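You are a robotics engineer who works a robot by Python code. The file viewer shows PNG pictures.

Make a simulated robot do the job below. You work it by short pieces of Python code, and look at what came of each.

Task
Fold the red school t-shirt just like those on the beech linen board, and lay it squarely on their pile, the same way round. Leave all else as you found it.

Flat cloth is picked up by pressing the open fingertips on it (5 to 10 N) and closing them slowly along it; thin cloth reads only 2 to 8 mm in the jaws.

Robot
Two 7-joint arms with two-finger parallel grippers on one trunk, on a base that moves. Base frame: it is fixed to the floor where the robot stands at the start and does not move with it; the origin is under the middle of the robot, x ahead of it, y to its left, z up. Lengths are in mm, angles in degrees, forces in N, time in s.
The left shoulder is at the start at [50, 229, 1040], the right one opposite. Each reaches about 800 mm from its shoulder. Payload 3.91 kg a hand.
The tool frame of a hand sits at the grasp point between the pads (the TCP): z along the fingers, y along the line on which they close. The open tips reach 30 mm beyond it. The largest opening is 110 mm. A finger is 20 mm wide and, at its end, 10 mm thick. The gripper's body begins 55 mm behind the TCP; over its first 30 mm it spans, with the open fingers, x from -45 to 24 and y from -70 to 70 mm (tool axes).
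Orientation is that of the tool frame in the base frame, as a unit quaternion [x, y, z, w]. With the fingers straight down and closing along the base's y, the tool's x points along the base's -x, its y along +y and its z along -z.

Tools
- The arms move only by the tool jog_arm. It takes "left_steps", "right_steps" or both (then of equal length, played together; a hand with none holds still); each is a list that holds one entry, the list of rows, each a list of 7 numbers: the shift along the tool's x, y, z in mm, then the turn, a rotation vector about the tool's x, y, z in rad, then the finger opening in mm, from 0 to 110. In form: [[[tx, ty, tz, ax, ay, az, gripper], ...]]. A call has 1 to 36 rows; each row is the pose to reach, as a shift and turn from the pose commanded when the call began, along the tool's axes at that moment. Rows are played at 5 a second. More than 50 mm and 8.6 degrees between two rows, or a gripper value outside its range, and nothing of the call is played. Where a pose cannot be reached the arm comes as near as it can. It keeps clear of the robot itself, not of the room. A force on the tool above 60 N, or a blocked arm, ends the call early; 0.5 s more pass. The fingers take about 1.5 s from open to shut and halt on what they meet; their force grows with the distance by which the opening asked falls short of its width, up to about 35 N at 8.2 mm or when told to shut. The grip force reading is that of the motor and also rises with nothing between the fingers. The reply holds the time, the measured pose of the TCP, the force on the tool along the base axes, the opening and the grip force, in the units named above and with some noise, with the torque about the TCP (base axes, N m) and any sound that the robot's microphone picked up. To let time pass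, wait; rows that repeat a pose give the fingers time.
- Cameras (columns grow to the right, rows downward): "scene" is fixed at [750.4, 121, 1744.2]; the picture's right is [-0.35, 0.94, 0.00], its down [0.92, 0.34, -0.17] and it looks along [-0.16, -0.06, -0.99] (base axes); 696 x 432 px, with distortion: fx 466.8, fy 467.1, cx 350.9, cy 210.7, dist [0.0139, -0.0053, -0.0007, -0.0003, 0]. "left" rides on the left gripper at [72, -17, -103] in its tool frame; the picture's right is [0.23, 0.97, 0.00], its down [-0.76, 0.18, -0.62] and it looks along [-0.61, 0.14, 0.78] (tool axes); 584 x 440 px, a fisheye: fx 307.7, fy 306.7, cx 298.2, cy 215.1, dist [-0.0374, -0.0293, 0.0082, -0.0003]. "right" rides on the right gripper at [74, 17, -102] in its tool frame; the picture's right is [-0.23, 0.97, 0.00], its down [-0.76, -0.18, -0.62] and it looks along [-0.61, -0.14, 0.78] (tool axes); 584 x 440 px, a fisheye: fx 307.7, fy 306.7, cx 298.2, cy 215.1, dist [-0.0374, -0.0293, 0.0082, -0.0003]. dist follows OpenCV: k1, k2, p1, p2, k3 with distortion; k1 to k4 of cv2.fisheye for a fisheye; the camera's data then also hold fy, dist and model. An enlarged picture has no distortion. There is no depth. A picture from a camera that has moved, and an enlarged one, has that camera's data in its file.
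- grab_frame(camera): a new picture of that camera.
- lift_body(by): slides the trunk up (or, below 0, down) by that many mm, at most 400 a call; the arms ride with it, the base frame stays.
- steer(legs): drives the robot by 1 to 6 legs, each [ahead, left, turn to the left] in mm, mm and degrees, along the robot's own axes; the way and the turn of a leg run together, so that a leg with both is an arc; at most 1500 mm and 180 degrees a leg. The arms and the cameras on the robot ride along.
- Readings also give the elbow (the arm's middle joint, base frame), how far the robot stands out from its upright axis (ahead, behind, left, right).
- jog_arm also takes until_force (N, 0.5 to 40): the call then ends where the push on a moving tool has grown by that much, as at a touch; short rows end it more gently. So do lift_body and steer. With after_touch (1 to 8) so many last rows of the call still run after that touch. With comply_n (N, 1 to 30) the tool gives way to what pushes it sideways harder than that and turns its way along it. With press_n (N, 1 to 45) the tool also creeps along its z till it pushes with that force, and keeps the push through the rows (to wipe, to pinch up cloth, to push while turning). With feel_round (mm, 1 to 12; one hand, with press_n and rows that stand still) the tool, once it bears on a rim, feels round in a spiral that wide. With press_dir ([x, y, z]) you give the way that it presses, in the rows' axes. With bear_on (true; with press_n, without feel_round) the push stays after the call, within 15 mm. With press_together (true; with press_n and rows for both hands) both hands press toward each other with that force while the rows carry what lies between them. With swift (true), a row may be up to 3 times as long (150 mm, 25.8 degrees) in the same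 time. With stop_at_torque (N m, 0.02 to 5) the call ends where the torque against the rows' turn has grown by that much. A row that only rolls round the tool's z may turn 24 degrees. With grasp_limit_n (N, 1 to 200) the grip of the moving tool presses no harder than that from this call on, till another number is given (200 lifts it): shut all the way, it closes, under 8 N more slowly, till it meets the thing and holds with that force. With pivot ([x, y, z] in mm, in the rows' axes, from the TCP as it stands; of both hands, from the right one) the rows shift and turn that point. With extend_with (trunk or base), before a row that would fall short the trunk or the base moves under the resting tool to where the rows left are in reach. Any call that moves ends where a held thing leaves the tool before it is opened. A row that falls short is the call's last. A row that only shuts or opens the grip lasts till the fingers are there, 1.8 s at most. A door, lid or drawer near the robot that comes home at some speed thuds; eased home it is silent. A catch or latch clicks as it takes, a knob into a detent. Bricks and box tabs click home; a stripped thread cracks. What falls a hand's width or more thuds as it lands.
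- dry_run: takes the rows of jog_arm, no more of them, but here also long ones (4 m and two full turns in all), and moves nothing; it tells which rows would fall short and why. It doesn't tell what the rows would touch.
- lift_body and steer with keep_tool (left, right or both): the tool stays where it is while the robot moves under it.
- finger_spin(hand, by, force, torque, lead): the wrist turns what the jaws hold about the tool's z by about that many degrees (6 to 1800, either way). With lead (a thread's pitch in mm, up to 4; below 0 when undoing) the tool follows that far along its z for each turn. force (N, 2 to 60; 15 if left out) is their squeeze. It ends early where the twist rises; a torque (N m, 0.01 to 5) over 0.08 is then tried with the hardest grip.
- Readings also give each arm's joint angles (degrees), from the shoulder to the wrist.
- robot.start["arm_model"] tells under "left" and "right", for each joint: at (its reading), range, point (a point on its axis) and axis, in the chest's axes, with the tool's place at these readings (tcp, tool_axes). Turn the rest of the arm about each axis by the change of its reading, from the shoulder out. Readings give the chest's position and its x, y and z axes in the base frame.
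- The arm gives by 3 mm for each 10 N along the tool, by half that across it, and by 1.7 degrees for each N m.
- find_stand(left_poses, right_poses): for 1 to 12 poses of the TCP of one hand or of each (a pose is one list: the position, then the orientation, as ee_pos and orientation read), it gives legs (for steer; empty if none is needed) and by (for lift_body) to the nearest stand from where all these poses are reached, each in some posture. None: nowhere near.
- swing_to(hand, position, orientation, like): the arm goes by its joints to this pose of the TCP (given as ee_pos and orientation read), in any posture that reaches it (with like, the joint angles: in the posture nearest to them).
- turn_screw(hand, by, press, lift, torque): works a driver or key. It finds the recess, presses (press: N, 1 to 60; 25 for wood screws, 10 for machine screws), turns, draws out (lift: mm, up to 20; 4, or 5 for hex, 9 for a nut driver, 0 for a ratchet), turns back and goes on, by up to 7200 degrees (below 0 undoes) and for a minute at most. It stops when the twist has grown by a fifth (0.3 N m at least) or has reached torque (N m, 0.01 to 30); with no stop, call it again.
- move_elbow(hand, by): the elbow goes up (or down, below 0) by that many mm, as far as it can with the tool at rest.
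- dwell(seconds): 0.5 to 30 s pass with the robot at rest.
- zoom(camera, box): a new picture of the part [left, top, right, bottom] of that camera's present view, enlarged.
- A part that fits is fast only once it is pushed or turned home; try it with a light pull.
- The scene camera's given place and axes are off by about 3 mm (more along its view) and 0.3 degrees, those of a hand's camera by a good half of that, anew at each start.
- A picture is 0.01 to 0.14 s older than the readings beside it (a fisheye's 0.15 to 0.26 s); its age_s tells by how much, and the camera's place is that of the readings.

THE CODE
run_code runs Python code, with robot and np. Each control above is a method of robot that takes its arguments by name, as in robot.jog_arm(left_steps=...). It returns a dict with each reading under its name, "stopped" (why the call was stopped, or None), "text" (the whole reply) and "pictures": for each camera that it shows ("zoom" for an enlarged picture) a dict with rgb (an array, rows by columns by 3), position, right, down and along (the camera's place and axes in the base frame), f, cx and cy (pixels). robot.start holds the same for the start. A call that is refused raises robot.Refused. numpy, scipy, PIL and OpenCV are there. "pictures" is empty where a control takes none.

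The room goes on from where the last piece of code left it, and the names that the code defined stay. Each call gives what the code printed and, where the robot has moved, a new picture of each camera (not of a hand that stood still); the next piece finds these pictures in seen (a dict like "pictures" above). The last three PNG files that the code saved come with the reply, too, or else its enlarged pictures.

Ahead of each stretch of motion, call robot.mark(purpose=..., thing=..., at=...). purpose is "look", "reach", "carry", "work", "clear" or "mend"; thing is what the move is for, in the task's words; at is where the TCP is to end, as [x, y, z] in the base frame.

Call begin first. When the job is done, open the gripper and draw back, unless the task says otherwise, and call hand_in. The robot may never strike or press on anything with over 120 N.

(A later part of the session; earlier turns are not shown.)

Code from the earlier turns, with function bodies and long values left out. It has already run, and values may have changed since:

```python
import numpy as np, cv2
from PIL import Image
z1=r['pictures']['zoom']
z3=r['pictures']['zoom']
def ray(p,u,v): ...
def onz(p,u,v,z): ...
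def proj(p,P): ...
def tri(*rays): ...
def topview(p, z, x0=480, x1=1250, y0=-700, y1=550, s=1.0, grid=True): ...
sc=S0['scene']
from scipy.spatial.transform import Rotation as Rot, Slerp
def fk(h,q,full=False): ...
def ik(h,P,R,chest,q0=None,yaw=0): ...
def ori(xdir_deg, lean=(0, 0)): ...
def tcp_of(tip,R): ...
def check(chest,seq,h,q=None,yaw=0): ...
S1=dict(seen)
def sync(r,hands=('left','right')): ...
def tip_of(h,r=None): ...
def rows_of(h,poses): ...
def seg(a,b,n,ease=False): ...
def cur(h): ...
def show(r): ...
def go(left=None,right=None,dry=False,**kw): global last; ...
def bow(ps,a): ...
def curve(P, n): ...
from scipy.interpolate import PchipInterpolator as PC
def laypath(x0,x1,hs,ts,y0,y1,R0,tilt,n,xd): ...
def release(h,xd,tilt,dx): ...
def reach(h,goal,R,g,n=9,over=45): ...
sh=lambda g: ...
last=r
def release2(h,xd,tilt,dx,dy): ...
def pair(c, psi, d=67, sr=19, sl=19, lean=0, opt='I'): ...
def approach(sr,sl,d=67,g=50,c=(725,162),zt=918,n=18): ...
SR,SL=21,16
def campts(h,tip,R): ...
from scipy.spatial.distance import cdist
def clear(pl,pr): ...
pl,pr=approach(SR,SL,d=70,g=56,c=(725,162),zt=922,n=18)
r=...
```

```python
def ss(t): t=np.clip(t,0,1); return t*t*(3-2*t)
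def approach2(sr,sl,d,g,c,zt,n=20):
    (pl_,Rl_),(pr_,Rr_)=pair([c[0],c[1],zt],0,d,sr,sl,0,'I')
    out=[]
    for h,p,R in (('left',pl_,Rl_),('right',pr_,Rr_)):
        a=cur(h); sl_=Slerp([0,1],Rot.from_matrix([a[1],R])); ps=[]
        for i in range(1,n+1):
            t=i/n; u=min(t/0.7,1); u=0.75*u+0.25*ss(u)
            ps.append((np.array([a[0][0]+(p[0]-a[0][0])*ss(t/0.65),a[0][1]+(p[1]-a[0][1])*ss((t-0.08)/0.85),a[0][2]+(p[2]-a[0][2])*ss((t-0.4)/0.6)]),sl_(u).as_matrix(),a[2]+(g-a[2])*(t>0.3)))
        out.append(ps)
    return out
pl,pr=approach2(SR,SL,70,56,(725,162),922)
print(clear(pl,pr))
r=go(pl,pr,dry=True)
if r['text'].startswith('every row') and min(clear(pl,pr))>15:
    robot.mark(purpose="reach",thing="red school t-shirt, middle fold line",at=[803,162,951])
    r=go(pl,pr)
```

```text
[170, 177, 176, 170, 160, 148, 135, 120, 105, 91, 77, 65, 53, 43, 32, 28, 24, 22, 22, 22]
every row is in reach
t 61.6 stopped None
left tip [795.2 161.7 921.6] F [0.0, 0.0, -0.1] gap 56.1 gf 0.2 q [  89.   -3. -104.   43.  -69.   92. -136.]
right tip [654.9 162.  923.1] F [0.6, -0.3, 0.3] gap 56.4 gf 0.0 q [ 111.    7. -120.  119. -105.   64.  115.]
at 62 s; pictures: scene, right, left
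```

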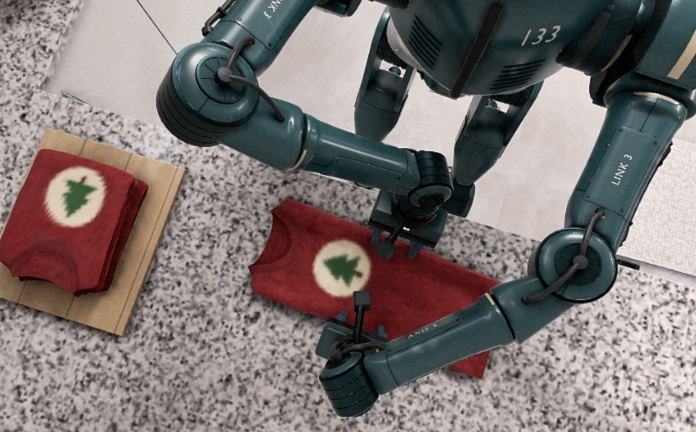

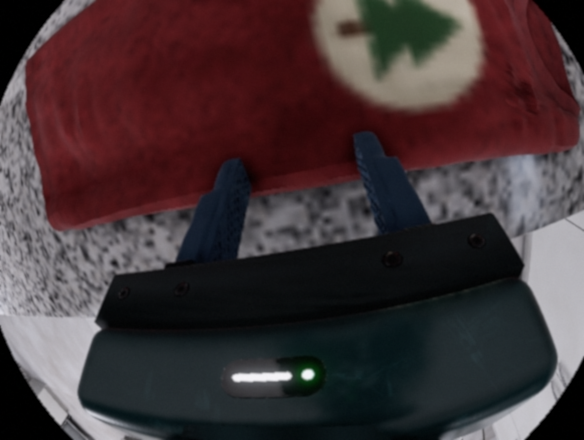

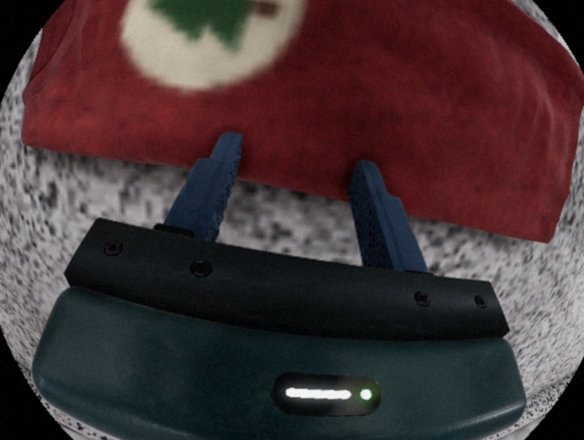

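```python
S4=dict(seen); L,Rr=S4['left'],S4['right']
for z in [905,910,915,920]:
    print(z,'far edge',onz(L,298,190,z).round(0),'near edge',onz(Rr,300,187,z).round(0),'print bottom L',onz(L,307,0,z).round(0),'R',onz(Rr,312,20,z).round(0),'hem',onz(L,549,242,z).round(0),onz(Rr,54,229,z).round(0))
print('trunk end',tri(ray(L,277,9),ray(Rr,339,28)))
a=topview(L,912,x0=600,x1=850,y0=-100,y1=420,s=2); b=topview(Rr,912,x0=600,x1=850,y0=-100,y1=420,s=2)
Image.fromarray(np.vstack([a,b])).save('tv.png')
```

```text
905 far edge [813. 167. 905.] near edge [642. 165. 905.] print bottom L [705. 148. 905.] R [735. 138. 905.] hem [809. 406. 905.] [653. 385. 905.]
910 far edge [811. 166. 910.] near edge [643. 164. 910.] print bottom L [707. 148. 910.] R [733. 138. 910.] hem [808. 398. 910.] [654. 378. 910.]
915 far edge [810. 165. 915.] near edge [644. 164. 915.] print bottom L [709. 148. 915.] R [731. 138. 915.] hem [806. 390. 915.] [655. 370. 915.]
920 far edge [808. 165. 920.] near edge [645. 163. 920.] print bottom L [710. 147. 920.] R [730. 138. 920.] hem [805. 382. 920.] [656. 363. 920.]
trunk end (array([720.46339597, 131.07639842, 927.36647275]), [3.9553134707789583, 3.9553134707789446])
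at 62 s; pictures: tv.png
```

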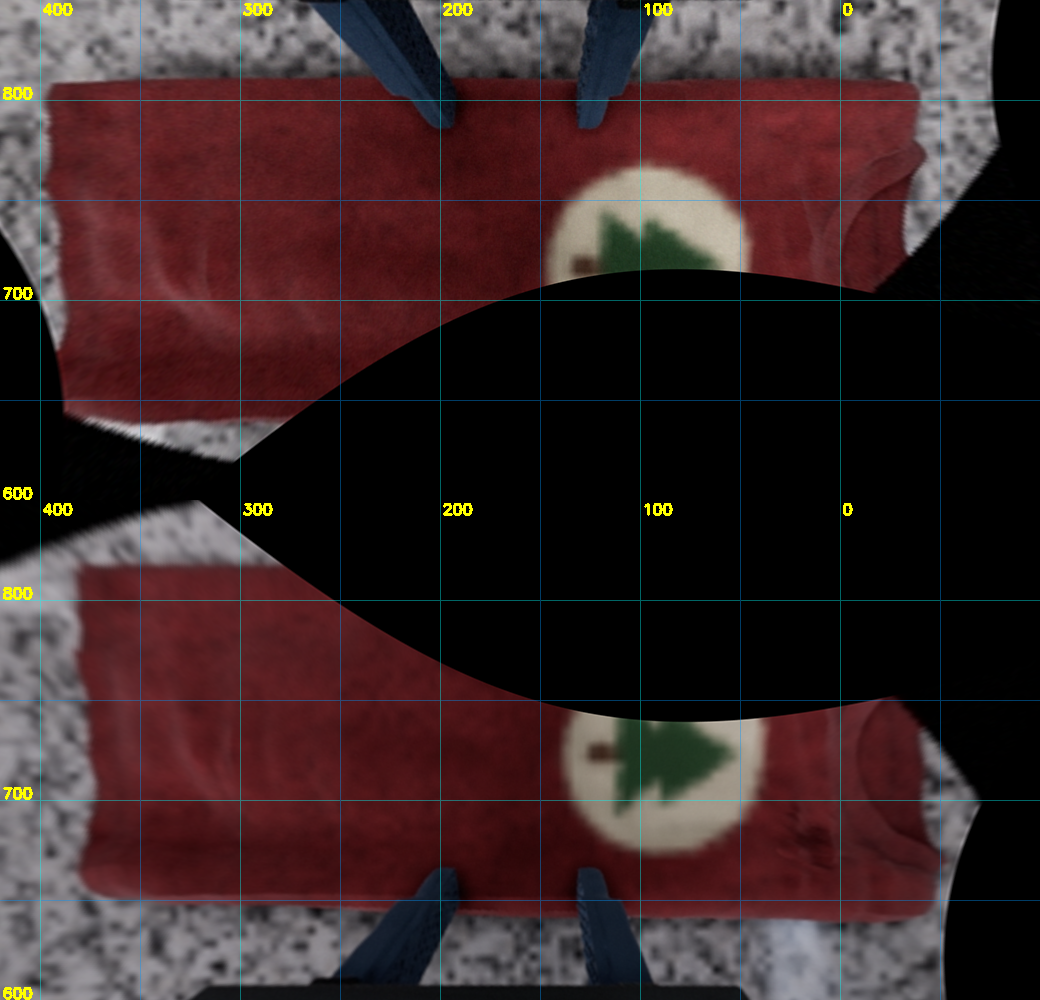

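```python
zc=robot.zoom(camera='scene',box=[300,190,460,370])['pictures']['zoom']
print(L['position'],Rr['position'])
Image.fromarray(topview(zc,1045,x0=560,x1=900,y0=20,y1=300,s=2.5)).save('tv.png')
```

```text
[ 762.5  145.1 1069.5] [ 676.8  144.6 1073.2]
at 62 s; pictures: tv.png
```

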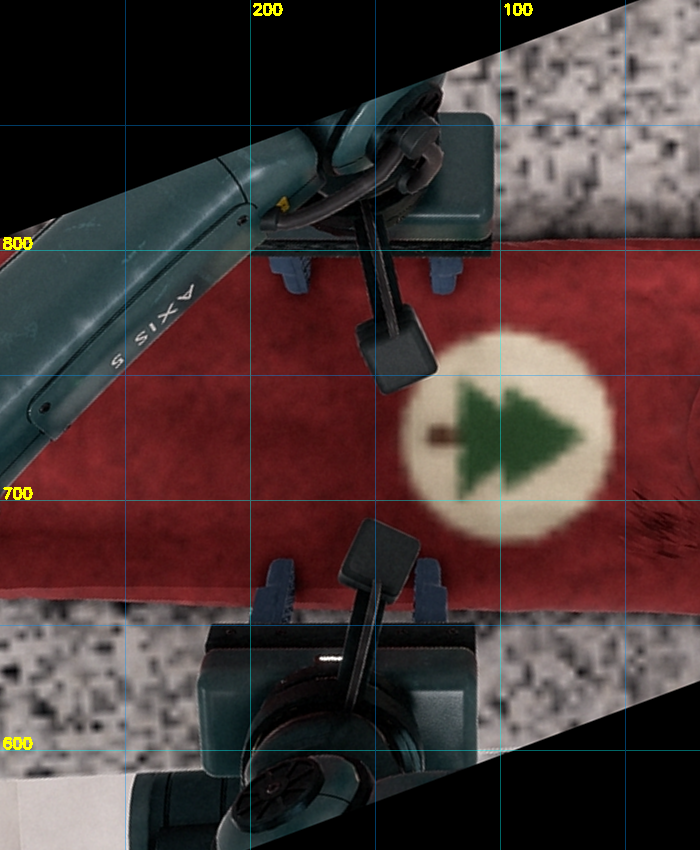

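```python
SR,SL=17,13
(pl_,Rl_),(pr_,Rr_)=pair([725,162,920],0,70,SR,SL,0,'I')
tl=(np.array([793.,165.5,920]),Rl_,56); tr=(np.array([659.5,159,921]),Rr_,56)
robot.mark(purpose="reach",thing="red school t-shirt, middle fold line",at=[797,165,935])
r=go([tl]*9,[tr]*9,press_n=8)
```

```text
t 63.6 stopped None
left tip [789.5 165.2 905.3] F [1.6, -0.4, 7.4] gap 56.1 gf 0.0 q [  89.    1. -105.   51.  -72.   87. -132.]
right tip [664.  159.2 907.8] F [-1.4, -0.3, 7.3] gap 56.4 gf 0.0 q [ 108.    9. -121.  114. -102.   61.  108.]
at 64 s; pictures: scene, right, left
```

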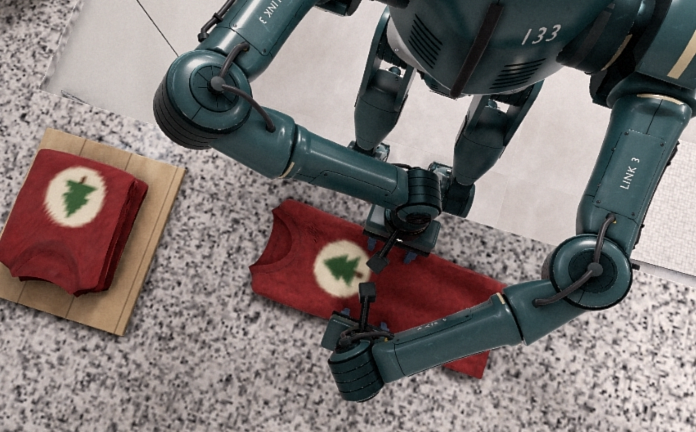

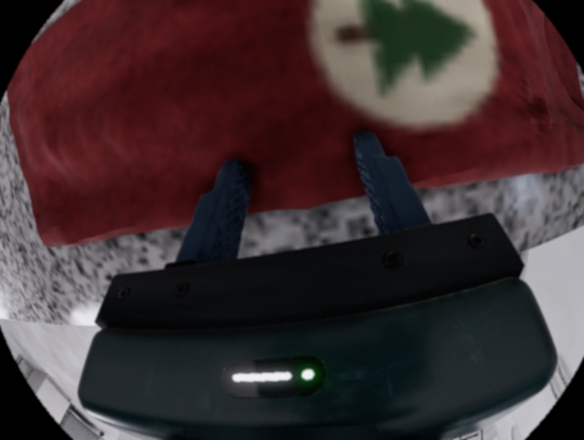

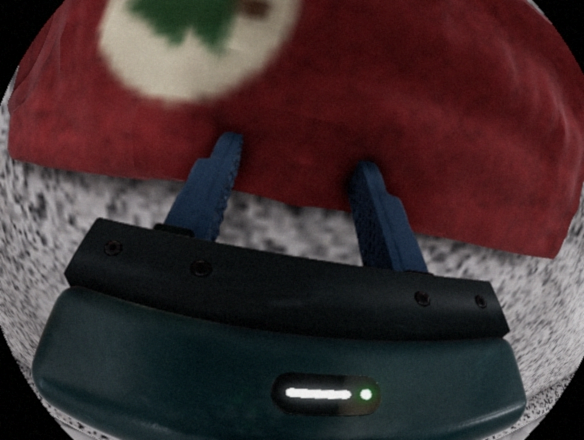

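```python
robot.mark(purpose="work",thing="red school t-shirt, pinch middle fold line",at=[797,165,935])
gs=[51,46,41,36,31,26,21,16,0,0,0]
cl,cr=cur('left'),cur('right')
r=go([(cl[0],cl[1],g) for g in gs],[(cr[0],cr[1],g) for g in gs],press_n=8,grasp_limit_n=33)
r=robot.zoom(camera='left',box=[170,30,430,250])
r=robot.zoom(camera='right',box=[170,30,430,250])
```

```text
t 72.5 stopped None
left tip [789.1 165.3 905.1] F [0.5, 1.3, 9.7] gap 8.3 gf 10.4 q [  89.    1. -104.   51.  -72.   87. -132.]
right tip [665.3 159.8 907.5] F [0.5, 0.3, 8.1] gap 8.5 gf 8.3 q [ 108.    8. -121.  114. -102.   62.  108.]
at 73 s; pictures: scene, right, left, 101_zoom.png, 102_zoom.png
```

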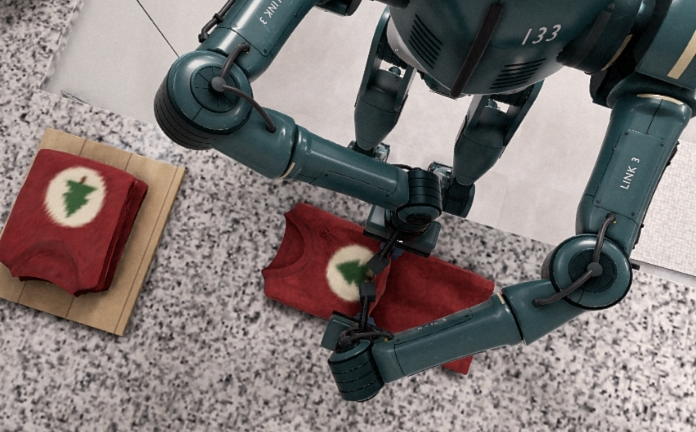

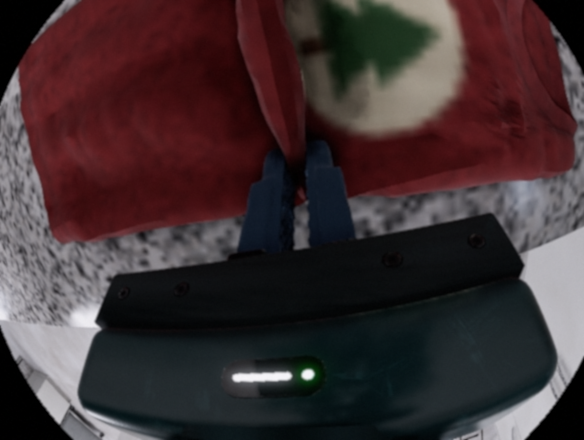

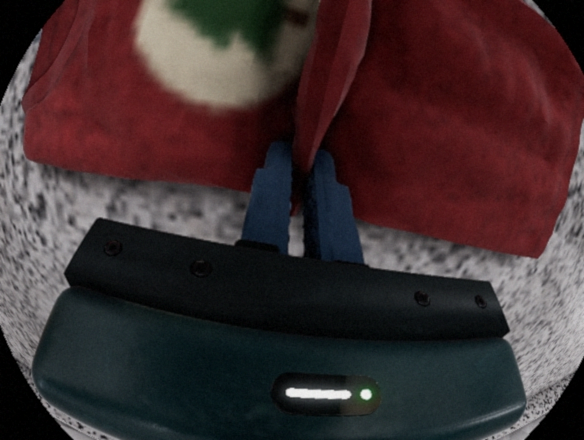

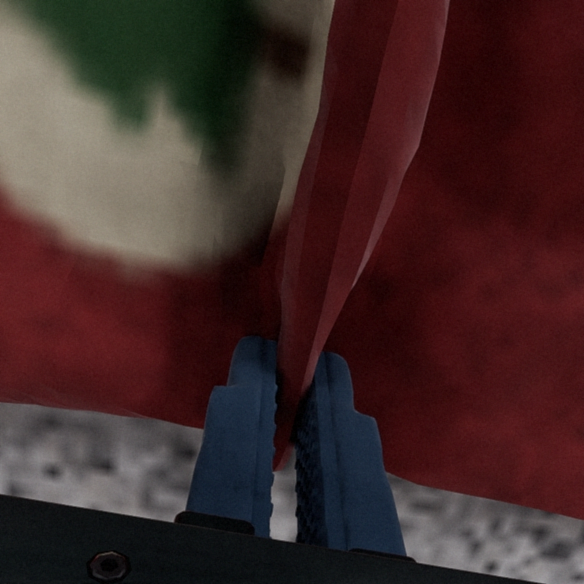

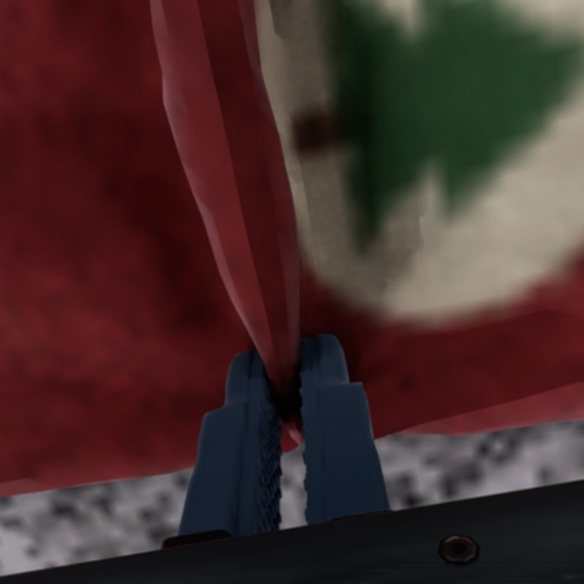

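```python
r=robot.jog_arm(left_steps=[[[0,0,0,0,0,0,0]]],right_steps=[[[0,0,0,0,0,0,0]]],grasp_limit_n=30); show(r); last=r
sync(last)
a,b=cur('left'),cur('right')
pl=seg((a[0],a[1],0),(a[0]+[-10,0,240],a[1],0),18,True)
pr=seg((b[0],b[1],0),(b[0]+[-13,0,239],b[1],0),18,True)
r2=go(pl,pr,dry=True)
if r2['text'].startswith('every row') and min(r['left_grip_force'],r['right_grip_force'])>15:
    robot.mark(purpose="work",thing="red school t-shirt, fold in half",at=[786,165,1174])
    r=go(pl,pr)
```

```text
t 73.4 stopped None
left tip [789.2 165.3 905.3] F [-0.5, 0.6, 7.4] gap 6.9 gf 29.8 q [  89.    1. -104.   51.  -72.   87. -132.]
right tip [665.4 159.9 907.5] F [0.1, -0.2, 8.7] gap 6.9 gf 29.6 q [ 108.    8. -121.  114. -102.   61.  108.]
every row is in reach
t 77.4 stopped None
left tip [ 779.7  165.3 1140.7] F [-0.1, -0.2, -0.6] gap 6.9 gf 29.6 q [ 109.   -1.  -93.   46.  -63.  110. -130.]
right tip [ 653.3  159.6 1143.2] F [0.8, -0.3, -0.1] gap 6.9 gf 28.5 q [130.  17. -98. 110. -70.  82.  89.]
at 77 s; pictures: scene, right, left
```

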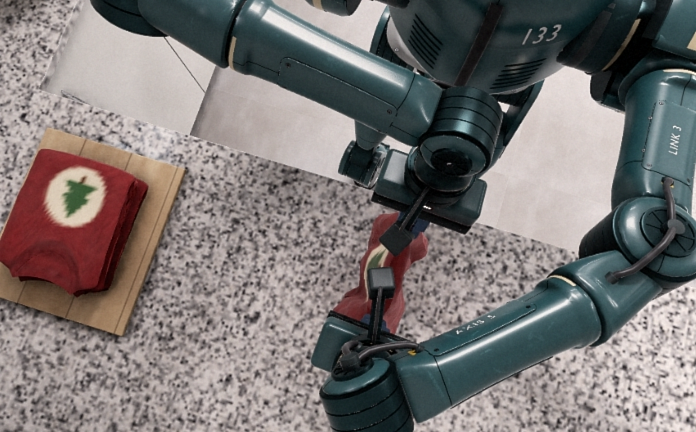

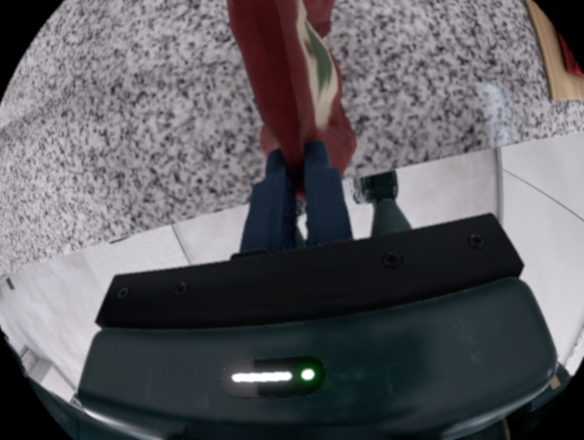

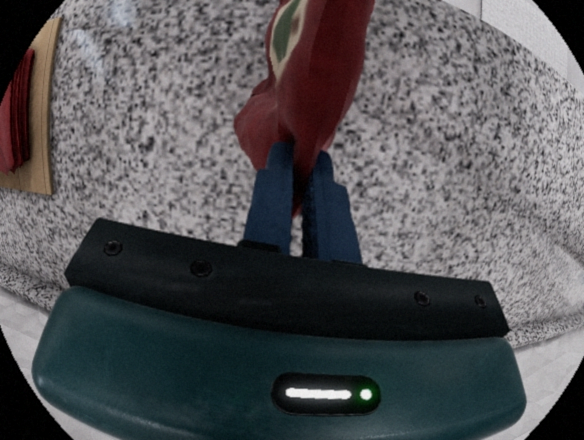

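```python
S5=dict(seen)
zc=robot.zoom(camera='scene',box=[300,190,460,370])['pictures']['zoom']
zl5=robot.zoom(camera='left',box=[0,20,110,220])['pictures']['zoom']
r=robot.zoom(camera='left',box=[180,0,420,230])
```

```text
at 79 s; pictures: 108_zoom.png, 109_zoom.png, 110_zoom.png
```

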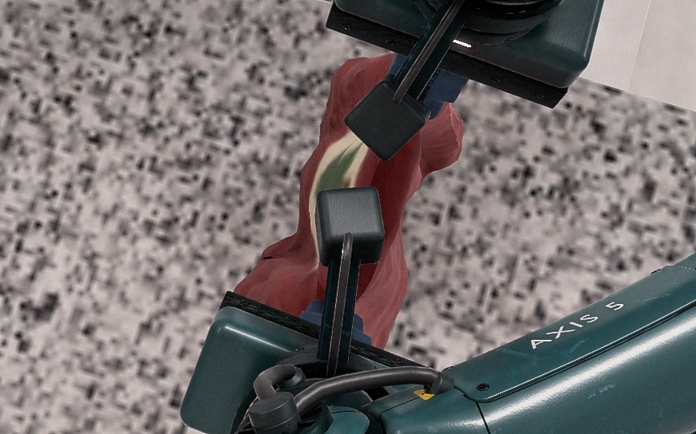

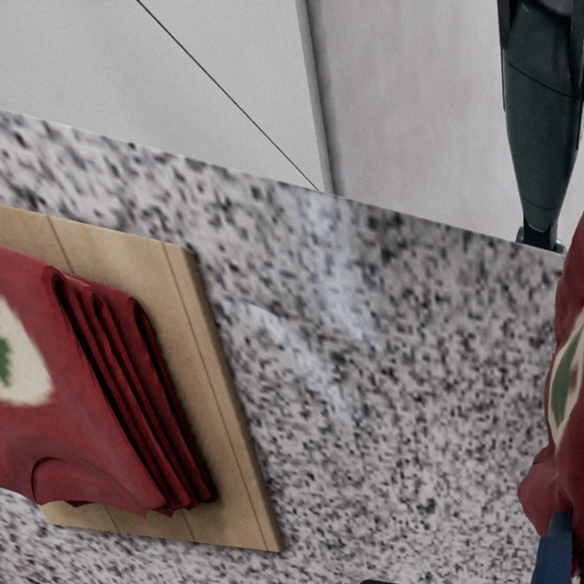

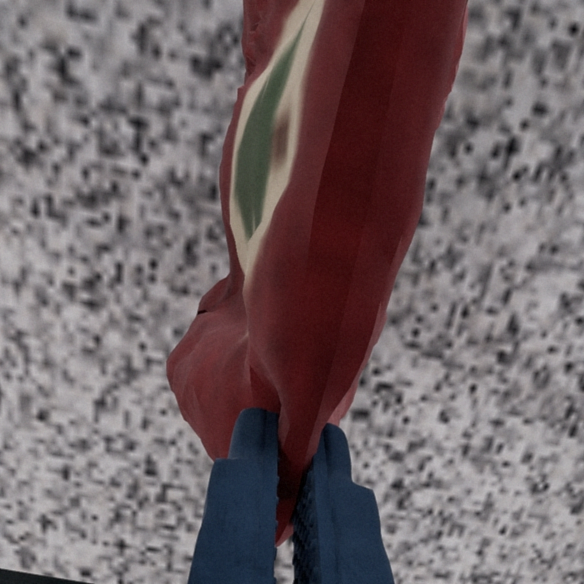

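```python
for n,a,b in [('top fold corner',(361,112),(48,266)),('top shoulder',(262,390),(160,505)),('collar tip +y',(198,406),(143,516)),('collar tip -y',(50,361),(36,503)),('board',(486,87),(186,248)),('neck front',(135,298),(46,457)),('bottom fold',(393,125),(131,297))]:
    P,e=tri(ray(z3,*a),ray(zl5,*b)); print(n,P.round(0),np.round(e,1))
print('board top',tri(ray(zl5,186,248),ray(zl0:=robot.start['pictures']['left'],6,205)))
for z in [900]:
    print('counter edge',[onz(zl5,u,v,z).round(0) for u,v in [(5,111),(320,190),(560,253)]],'board foot',onz(zl5,195,254,z).round(0),onz(zl5,286,550,z).round(0))
    print('scene edge',[onz(sc,u,v,z).round(0) for u,v in [(40,90),(192,135),(400,198),(75,0)]])
a=topview(z1,965,x0=620,x1=1000,y0=-540,y1=-200,s=2);b=topview(zl5,965,x0=620,x1=1000,y0=-540,y1=-200,s=2)
Image.fromarray(np.hstack([a,b])).save('tv.png')
for base,yaw in [((310,-285,1250),3.5)]:
    st=[('turn',(274,162,1190),0,[725,150,1175],30,5),('turn',(274,162,1190),0,[745,130,1195],60,10),('turned',(274,162,1190),0,[780,90,1205],90,12),
        ('far',base,yaw,[945,-358,1190],94.5,15),('mid',base,yaw,[830,-368,1090],94.5,28),('end',base,yaw,[722,-378,990],94.5,35)]
    for i,h in enumerate(['left','right']):
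        q=last[h+'_joint angles']
        for n,ch,yw,c,psi,lean in st:
            tip,R=pair(c,psi,63,SR,SL,lean,'I')[i]
            q=check(np.array(ch,float),[(n,tip,R)],h,q,yw)
```

```text
top fold corner [ 703. -297.  949.] [1. 1.]
top shoulder [ 895. -273.  960.] [0.7 0.7]
collar tip +y [ 922. -316.  944.] [0. 0.]
collar tip -y [ 930. -422.  943.] [0. 0.]
board [ 649. -252.  883.] [1.4 1.4]
neck front [ 873. -389.  941.] [0.2 0.2]
bottom fold [ 702. -296.  902.] [0.8 0.8]
board top (array([ 650.14735946, -240.24037946,  895.60454274]), [0.1957508861706606, 0.19575088617063555])
counter edge [array([ 598., -345.,  900.]), array([ 580., -109.,  900.]), array([566., 112., 900.])] board foot [ 654. -229.  900.] [ 959. -210.  900.]
scene edge [array([ 606., -565.,  900.]), array([ 587., -259.,  900.]), array([563., 148., 900.]), array([ 414., -585.,  900.])]
l turn       [113.  11. -92.  57. -58. 101. -99.] 0.0 0.0 elbow [ 608.  428. 1310.]
l turn       [118.  19. -94.  73. -58.  89. -65.] 0.0 0.0 elbow [ 589.  474. 1330.]
l turned     [124.  15. -99.  76. -62.  81. -30.] 0.0 0.0 elbow [ 577.  452. 1359.]
l far        [ 110.   -4. -103.   39.  -67.   77.  -48.] 0.0 0.0 elbow [ 650.  -99. 1353.]
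l mid        [ 109.   13. -107.   98. -101.   60.   -2.] 0.0 0.0 elbow [ 651.   -4. 1346.]
l end        [  97.    9. -113.  120. -134.   72.   31.] 0.0 0.0 elbow [ 668.  -26. 1281.]
r turn       [128.  27. -93. 110. -70.  85.  52.] 0.0 0.0 elbow [ 550. -192. 1363.]
r turn       [123.  36. -90. 105. -72.  87.  10.] 0.0 0.0 elbow [ 544. -234. 1332.]
r turned     [115.  39. -86.  87. -69.  90. -39.] 0.0 0.0 elbow [ 552. -247. 1299.]
r far        [105.  31. -89.  61. -75.  82. -62.] 0.0 0.0 elbow [ 627. -657. 1321.]
r mid        [ 96.  58. -92. 113. -99.  61. -36.] 0.0 0.0 elbow [ 542. -765. 1267.]
r end        [  77.   71.  -98.  139. -138.   53.  -14.] 0.0 0.0 elbow [ 476. -801. 1221.]
at 79 s; pictures: tv.png
```

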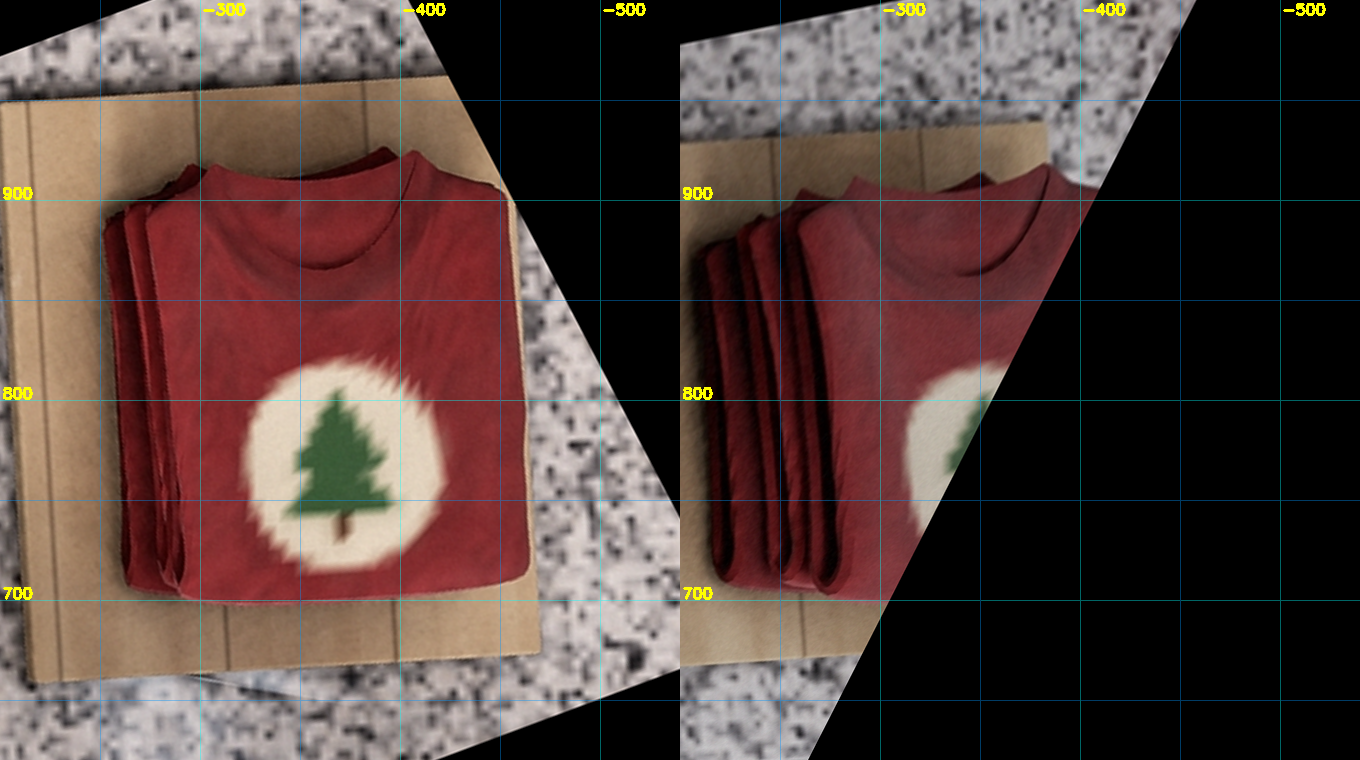

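```python
print('plant',onz(S1['right'],45,335,1000).round(0),onz(S1['right'],62,305,900).round(0))
robot.mark(purpose="carry",thing="red school t-shirt, to the pile",at=[945,-300,1245])
last=robot.lift_body(by=70); sync(last); show(last)
a,b=cur('left'),cur('right')
c0=(a[0]+b[0])/2; v=a[0]-b[0]; psi0=np.degrees(np.arctan2(v[1],v[0])); print(c0,psi0,np.linalg.norm(v))
def rigid(c,dpsi,lean,ref):
    # move the held pair as one body: ref=(c0,psi0,left pose,right pose)
    c0,psi0,a,b=ref; ang=np.radians(psi0+dpsi); ax=np.array([np.cos(ang),np.sin(ang),0])
    M=Rot.from_rotvec(-ax*np.radians(lean)).as_matrix()@Rot.from_euler('z',dpsi,degrees=True).as_matrix()
    return (np.array(c)+M@(a[0]-c0),M@a[1],0),(np.array(c)+M@(b[0]-c0),M@b[1],0)
REF=(c0,psi0,a,b)
n=22; pl=[];pr=[]
cs=curve([c0,[735,140,1213],[800,80,1215],[900,52,1215]],n)
for i in range(n):
    t=(i+1)/n; u=0.6*t+0.4*ss(t)
    l,r_=rigid(cs[i],(91-psi0)*min(1,u*1.08),15*u,REF); pl.append(l); pr.append(r_)
r=go(pl,pr,dry=True)
if r['text'].startswith('every row'):
    r=go(pl,pr)
```

```text
plant [ 1192. -1043.  1000.] [1119. -862.  900.]
t 80.3 stopped None
left tip [ 779.5  165.9 1209.5] F [0.0, -0.3, -0.1] gap 6.9 gf 29.4 q [ 110.   -0.  -95.   46.  -61.  109. -130.]
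right tip [ 653.4  159.4 1212.3] F [0.7, -0.4, 0.0] gap 6.9 gf 29.6 q [130.  17. -98. 110. -69.  81.  89.]
[ 716.48681193  162.678615   1210.93248131] 2.960215355775132 126.2807744355192
every row is in reach
t 85.3 stopped None
left tip [ 897.8  114.5 1214.3] F [-0.2, 0.3, -0.2] gap 6.7 gf 28.3 q [ 112.   -5. -103.   37.  -65.   79.  -52.]
right tip [ 900.3  -11.9 1217.1] F [0.5, -0.5, -0.1] gap 6.4 gf 27.9 q [108.  31. -91.  62. -74.  83. -58.]
at 85 s; pictures: scene, right, left
```

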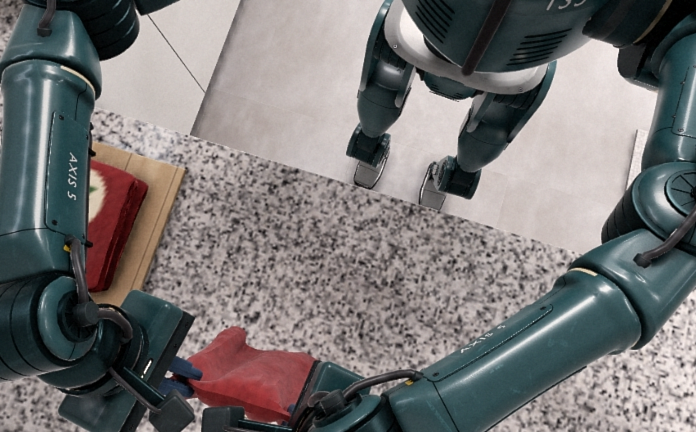

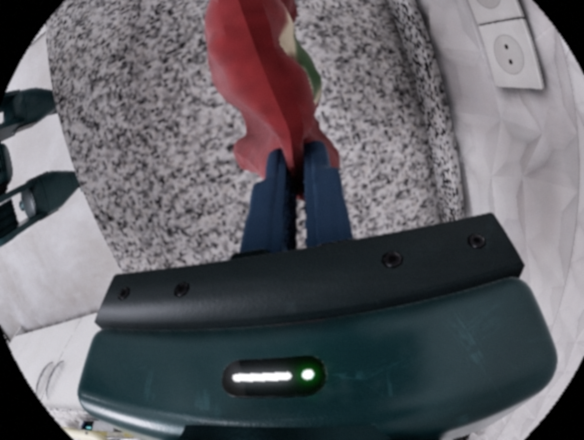

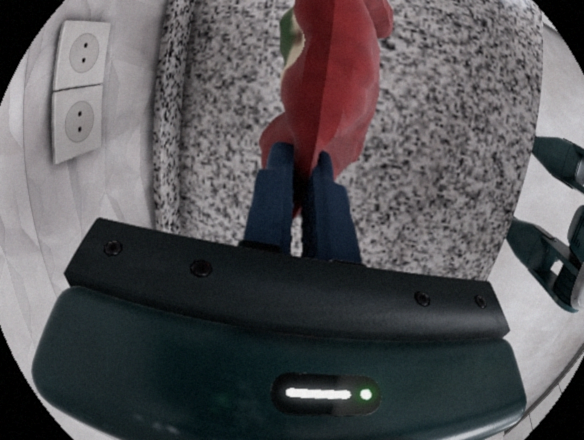

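```python
robot.mark(purpose="carry",thing="red school t-shirt, to the pile",at=[935,-296,1244])
last=robot.steer(legs=[[21,-448,3.5]]); sync(last); show(last); print(last['robot x, y, heading'],last['chest position'])
```

```text
t 90.0 stopped None
left tip [ 934.5 -291.7 1214.5] F [-0.1, 0.0, -0.5] gap 6.7 gf 28.5 q [ 112.   -5. -103.   37.  -65.   79.  -52.]
right tip [ 943.9 -417.3 1217.5] F [0.6, -0.5, -0.4] gap 6.4 gf 28.4 q [108.  31. -91.  62. -74.  83. -58.]
[309.3, -278.4, 3.3] [309.2, -280.9, 1259.8]
at 90 s; pictures: scene, right, left
```

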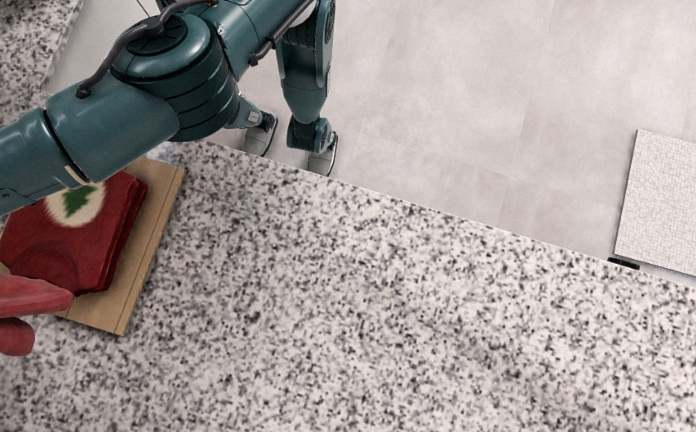

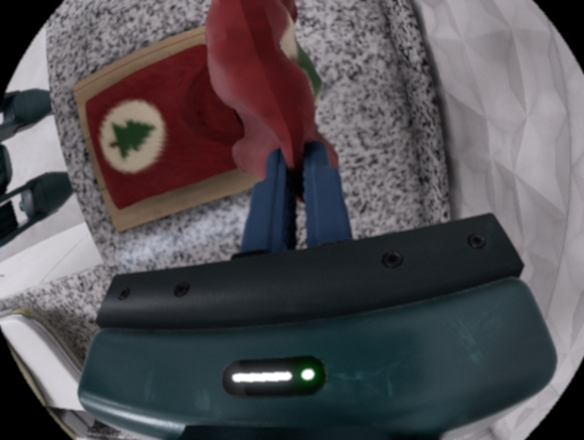

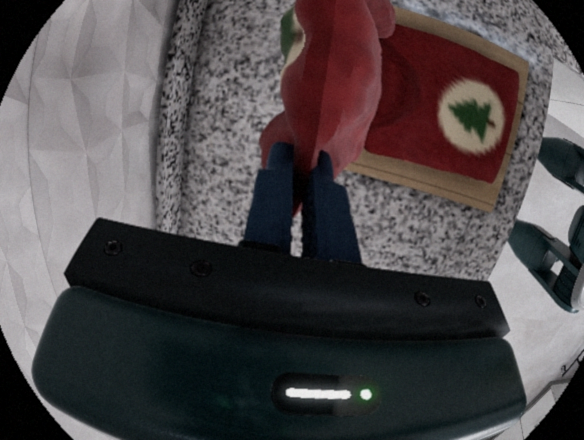

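```python
S6=dict(seen); L,Rr=S6['left'],S6['right']
print(last['right_elbow'],L['position'],Rr['position'])
zb=robot.zoom(camera='right',box=[0,270,130,440])['pictures']['zoom']; Image.fromarray(zb['rgb']).save('a.png')
zh=robot.zoom(camera='scene',box=[0,240,150,380])['pictures']['zoom']; Image.fromarray(zh['rgb']).save('b.png')
zR=robot.zoom(camera='right',box=[60,10,280,240])['pictures']['zoom']
zL=robot.zoom(camera='left',box=[330,0,550,225])['pictures']['zoom']
ims=[topview(p,972,x0=630,x1=980,y0=-530,y1=-200,s=1.6) for p in (z1,zL,zR)]
Image.fromarray(np.hstack(ims)).save('tv.png')
```

```text
[643.1, -635.0, 1342.9] [ 914.9 -333.3 1359.8] [ 922.  -387.  1365.6]
at 91 s; pictures: a.png, b.png, tv.png
```

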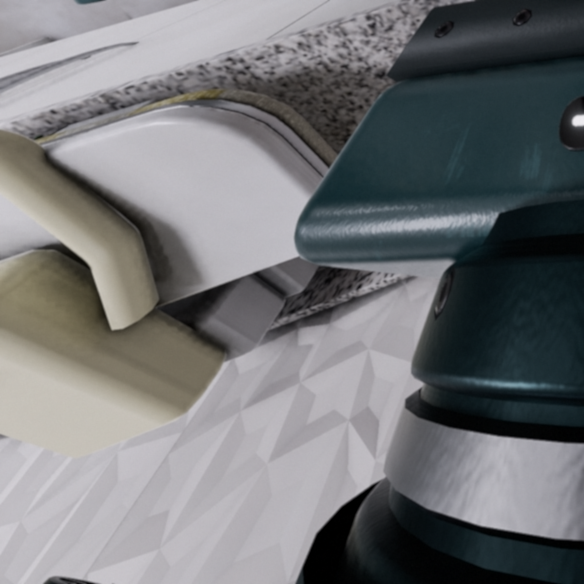

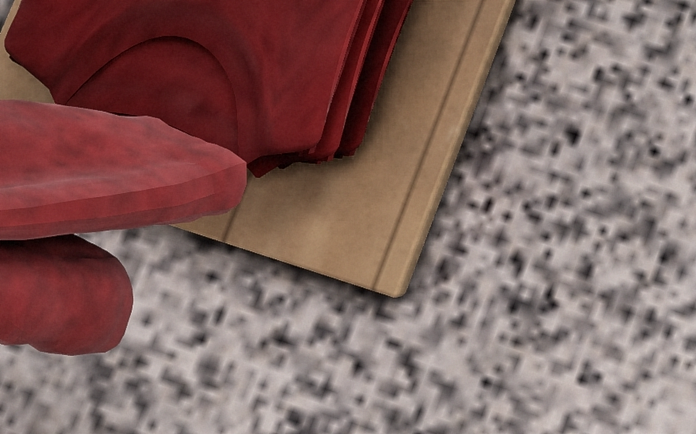

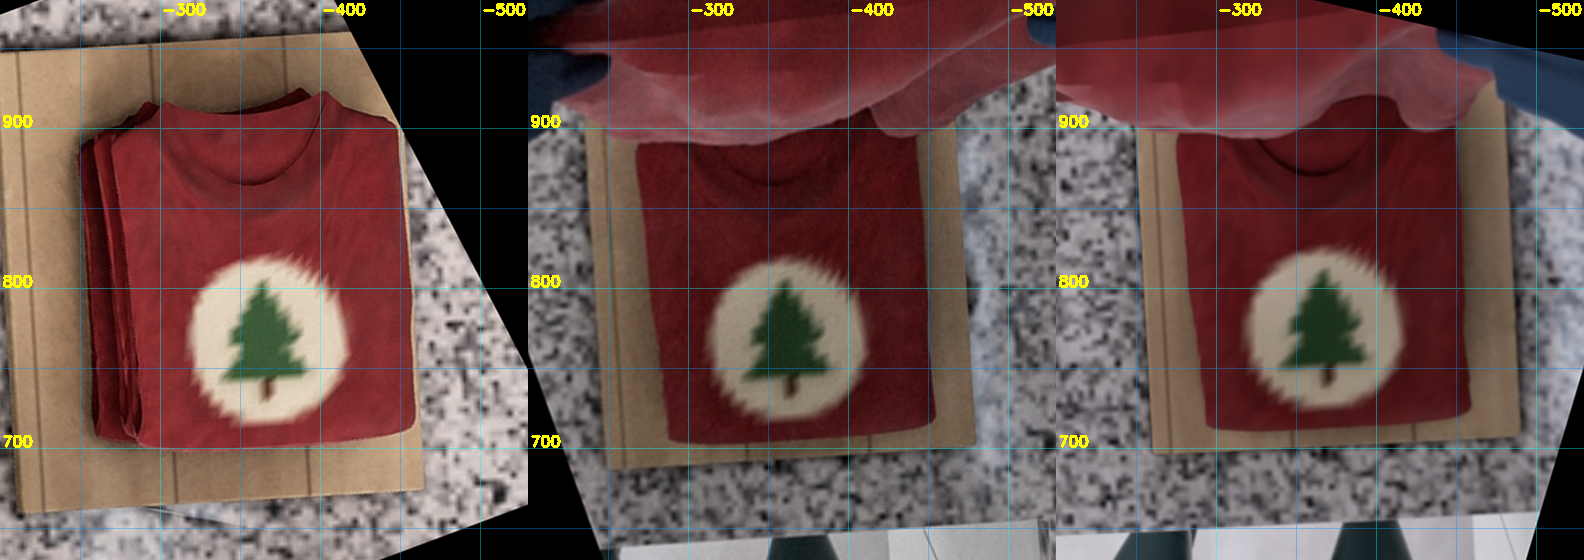

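```python
for u,v in [(215,92),(335,165),(40,140),(140,108)]:
    print('foot',onz(zb,u,v,900).round(0))
for u,v in [(225,352),(185,410),(80,455),(0,436),(112,330),(160,305)]:
    print('top',(u,v),[onz(zb,u,v,z).round(0) for z in (1050,1150,1250)], 'at y=-800',(lambda o,d:(o+d*(-800-o[1])/d[1]).round(0))(*ray(zb,u,v)))
for n,(u,v) in [('hem corner',(247,180)),('hem edge',(160,118)),('shoulder',(132,295)),('shoulder2',(115,348))]:
    print(n,[onz(zh,u,v,z).round(0) for z in (1000,1015,1030,1045)])
```

```text
foot [ 295. -627.  900.]
foot [ 359. -825.  900.]
foot [  73. -628.  900.]
foot [ 202. -620.  900.]
top (225, 352) [array([ 268., -940., 1050.]), array([ 475., -764., 1150.]), array([ 683., -589., 1250.])] at y=-800 [ 433. -800. 1130.]
top (185, 410) [array([  159., -1032.,  1050.]), array([ 401., -828., 1150.]), array([ 643., -623., 1250.])] at y=-800 [ 434. -800. 1163.]
top (80, 455) [array([   19., -1046.,  1050.]), array([ 305., -837., 1150.]), array([ 592., -628., 1250.])] at y=-800 [ 356. -800. 1168.]
top (0, 436) [array([   2., -947., 1050.]), array([ 294., -770., 1150.]), array([ 585., -592., 1250.])] at y=-800 [ 244. -800. 1133.]
top (112, 330) [array([ 211., -828., 1050.]), array([ 437., -688., 1150.]), array([ 662., -548., 1250.])] at y=-800 [ 256. -800. 1070.]
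top (160, 305) [array([ 273., -813., 1050.]), array([ 479., -678., 1150.]), array([ 685., -543., 1250.])] at y=-800 [ 293. -800. 1060.]
hem corner [array([ 914., -280., 1000.]), array([ 911., -272., 1015.]), array([ 908., -264., 1030.]), array([ 904., -256., 1045.])]
hem edge [array([ 902., -335., 1000.]), array([ 899., -326., 1015.]), array([ 896., -317., 1030.]), array([ 892., -307., 1045.])]
shoulder [array([ 985., -309., 1000.]), array([ 980., -300., 1015.]), array([ 975., -291., 1030.]), array([ 971., -283., 1045.])]
shoulder2 [array([1011., -305., 1000.]), array([1005., -297., 1015.]), array([1000., -288., 1030.]), array([ 995., -279., 1045.])]
at 91 s; pictures: none, as the robot has not moved
```

```python
sync(last)
a,b=cur('left'),cur('right')
c0=(a[0]+b[0])/2; v=a[0]-b[0]; psi0=np.degrees(np.arctan2(v[1],v[0])); print(c0,psi0)
REF=(c0,psi0,a,b); LEAN0=15
AX=4.3
def ycen(x): return -373+(x-704)*np.tan(np.radians(AX))
n=10; pl=[];pr=[]
cs=curve([c0,[965,ycen(965),1205],[968,ycen(968),1175],[962,ycen(962),1150]],n)
for i in range(n):
    u=min(1,(i+1)/(n-2))
    l,r_=rigid(cs[i],(90+AX-psi0)*u,12*u,REF); pl.append(l); pr.append(r_)
r=go(pl,pr,dry=True)
if r['text'].startswith('every row'):
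    robot.mark(purpose="carry",thing="red school t-shirt, onto the pile",at=[945,-284,1176])
    r=go(pl,pr)
    zh=robot.zoom(camera='scene',box=[0,240,150,380])['pictures']['zoom']
    print(last['right_elbow'])
```

```text
[ 939.23982816 -354.48349546 1216.00318294] 94.27861412107679
every row is in reach
t 93.9 stopped None
left tip [ 957.7 -290.8 1148.1] F [0.1, 0.0, -0.2] gap 6.4 gf 28.2 q [ 109.    2. -109.   56.  -76.   60.  -42.]
right tip [ 966.1 -415.5 1151.9] F [0.8, -0.9, -0.3] gap 6.4 gf 28.0 q [101.  38. -93.  76. -85.  64. -54.]
[635.1, -665.9, 1305.9]
at 94 s; pictures: scene, right, left, 123_zoom.png
```

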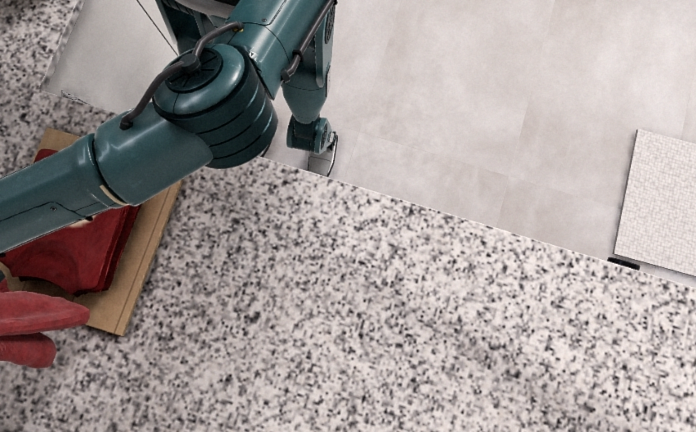

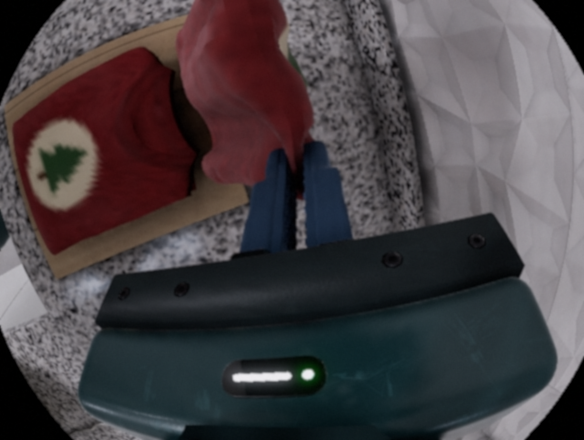

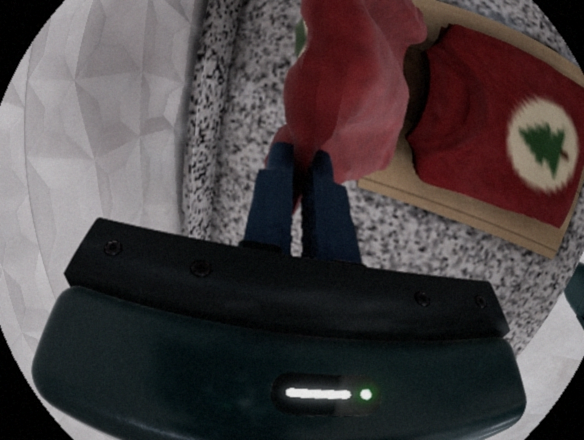

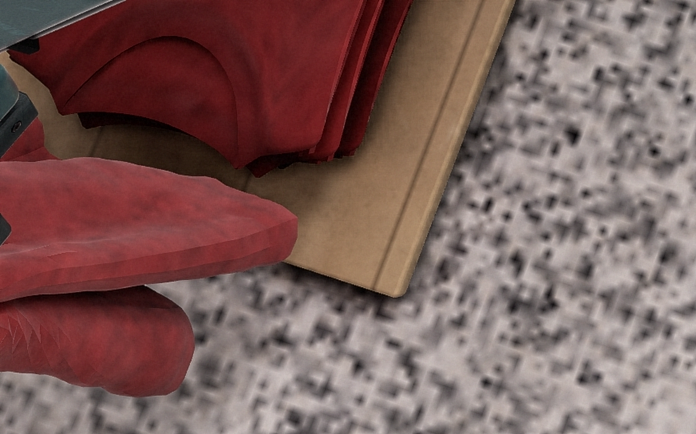

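```python
S7=dict(seen); L,Rr=S7['left'],S7['right']
print('hem corner',[onz(zh,297,222,z).round(0) for z in (940,955,970,985)])
for uv in [(338,182),(355,178),(380,168)]:
    print(uv,tri(ray(zh,297,222),ray(L,*uv)))
print('collar tip +y',tri(ray(zh,238,170),ray(L,408,138)), 'shoulder',tri(ray(zh,317,148),ray(L,419,178)))
zL7=robot.zoom(camera='left',box=[290,0,500,220])['pictures']['zoom']
zR7=robot.zoom(camera='right',box=[110,10,320,230])['pictures']['zoom']
```

```text
hem corner [array([ 938., -277.,  940.]), array([ 935., -270.,  955.]), array([ 931., -262.,  970.]), array([ 928., -255.,  985.])]
(338, 182) (array([ 943.34746697, -245.73273782, 1005.95295883]), [20.20030393126271, 20.200303931262507])
(355, 178) (array([ 938.77727098, -251.33097258,  991.61673478]), [12.563760506068814, 12.563760506068904])
(380, 168) (array([ 932.06647931, -263.08004682,  968.29970612]), [0.6550814874733282, 0.6550814874732958])
collar tip +y (array([ 916.40317596, -303.40641227,  969.81301862]), [1.3905513671032197, 1.3905513671032372]) shoulder (array([ 891.57110864, -268.81250498,  971.30159853]), [1.1868634218091798, 1.1868634218090226])
at 94 s; pictures: 125_zoom.png, 126_zoom.png
```

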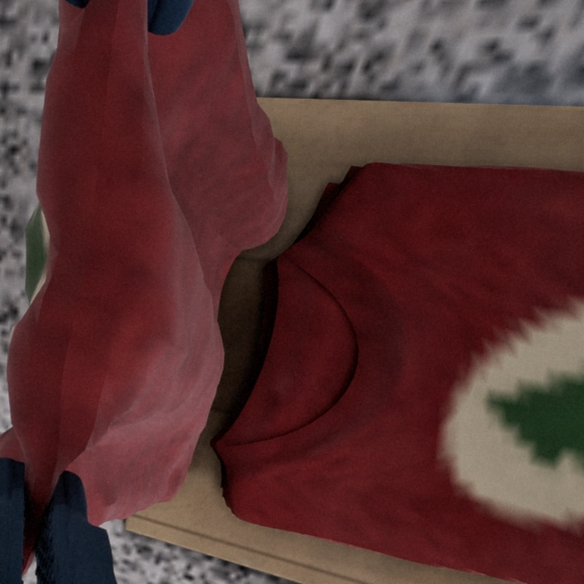

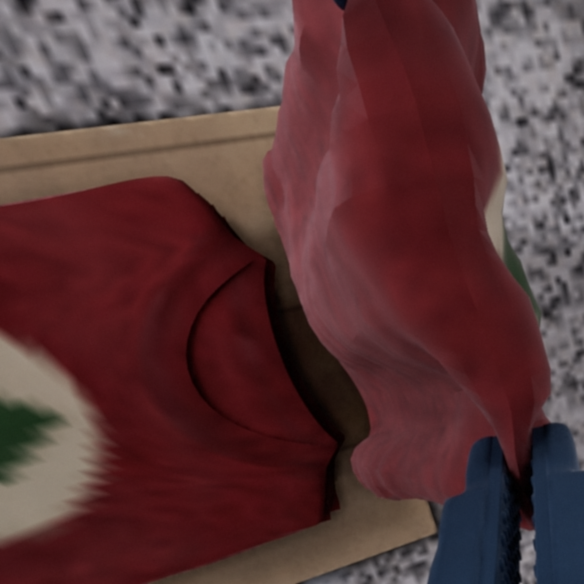

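```python
K=np.array([[0,962,1150,12],[2,950,1141,12],[5,912,1135,12],[9,862,1117,13],[13,815,1087,14],[17,775,1051,15.5],[21,745,1019,17],[24,727,999,17]],float)
f=PC(K[:,0],K[:,1:]); pl=[];pr=[]
for i in range(1,25):
    x,z,t=f(i)
    l,r_=rigid([x,ycen(x),z],90+AX-REF[1],t,REF)
    # level the two tips
    dz=(r_[0][2]-l[0][2])/2*min(1,i/12)
    pl.append((l[0]+[0,0,dz*0.4],l[1],0)); pr.append((r_[0]-[0,0,dz*0.4],r_[1],0))
print(pl[-1][0],pr[-1][0])
r=go(pl,pr,dry=True)
if r['text'].startswith('every row'):
    robot.mark(purpose="carry",thing="red school t-shirt, onto the pile",at=[707,-304,1024])
    r=go(pl,pr)
    print(last['right_elbow'])
    zh=robot.zoom(camera='scene',box=[0,120,200,345])['pictures']['zoom']
```

```text
[ 722.71635599 -308.46507827  998.14141388] [ 731.28364401 -434.07616435  999.85858612]
every row is in reach
t 99.7 stopped None
left tip [ 722.6 -308.7  998.6] F [0.3, 0.1, -0.3] gap 6.4 gf 28.3 q [ 112.    4. -124.  118. -125.   54.   35.]
right tip [ 731.2 -433.3 1000.2] F [1.2, -0.8, 0.1] gap 6.2 gf 27.3 q [  86.   68. -106.  137. -134.   52.  -10.]
[521.0, -779.0, 1246.0]
at 100 s; pictures: scene, right, left, 129_zoom.png
```

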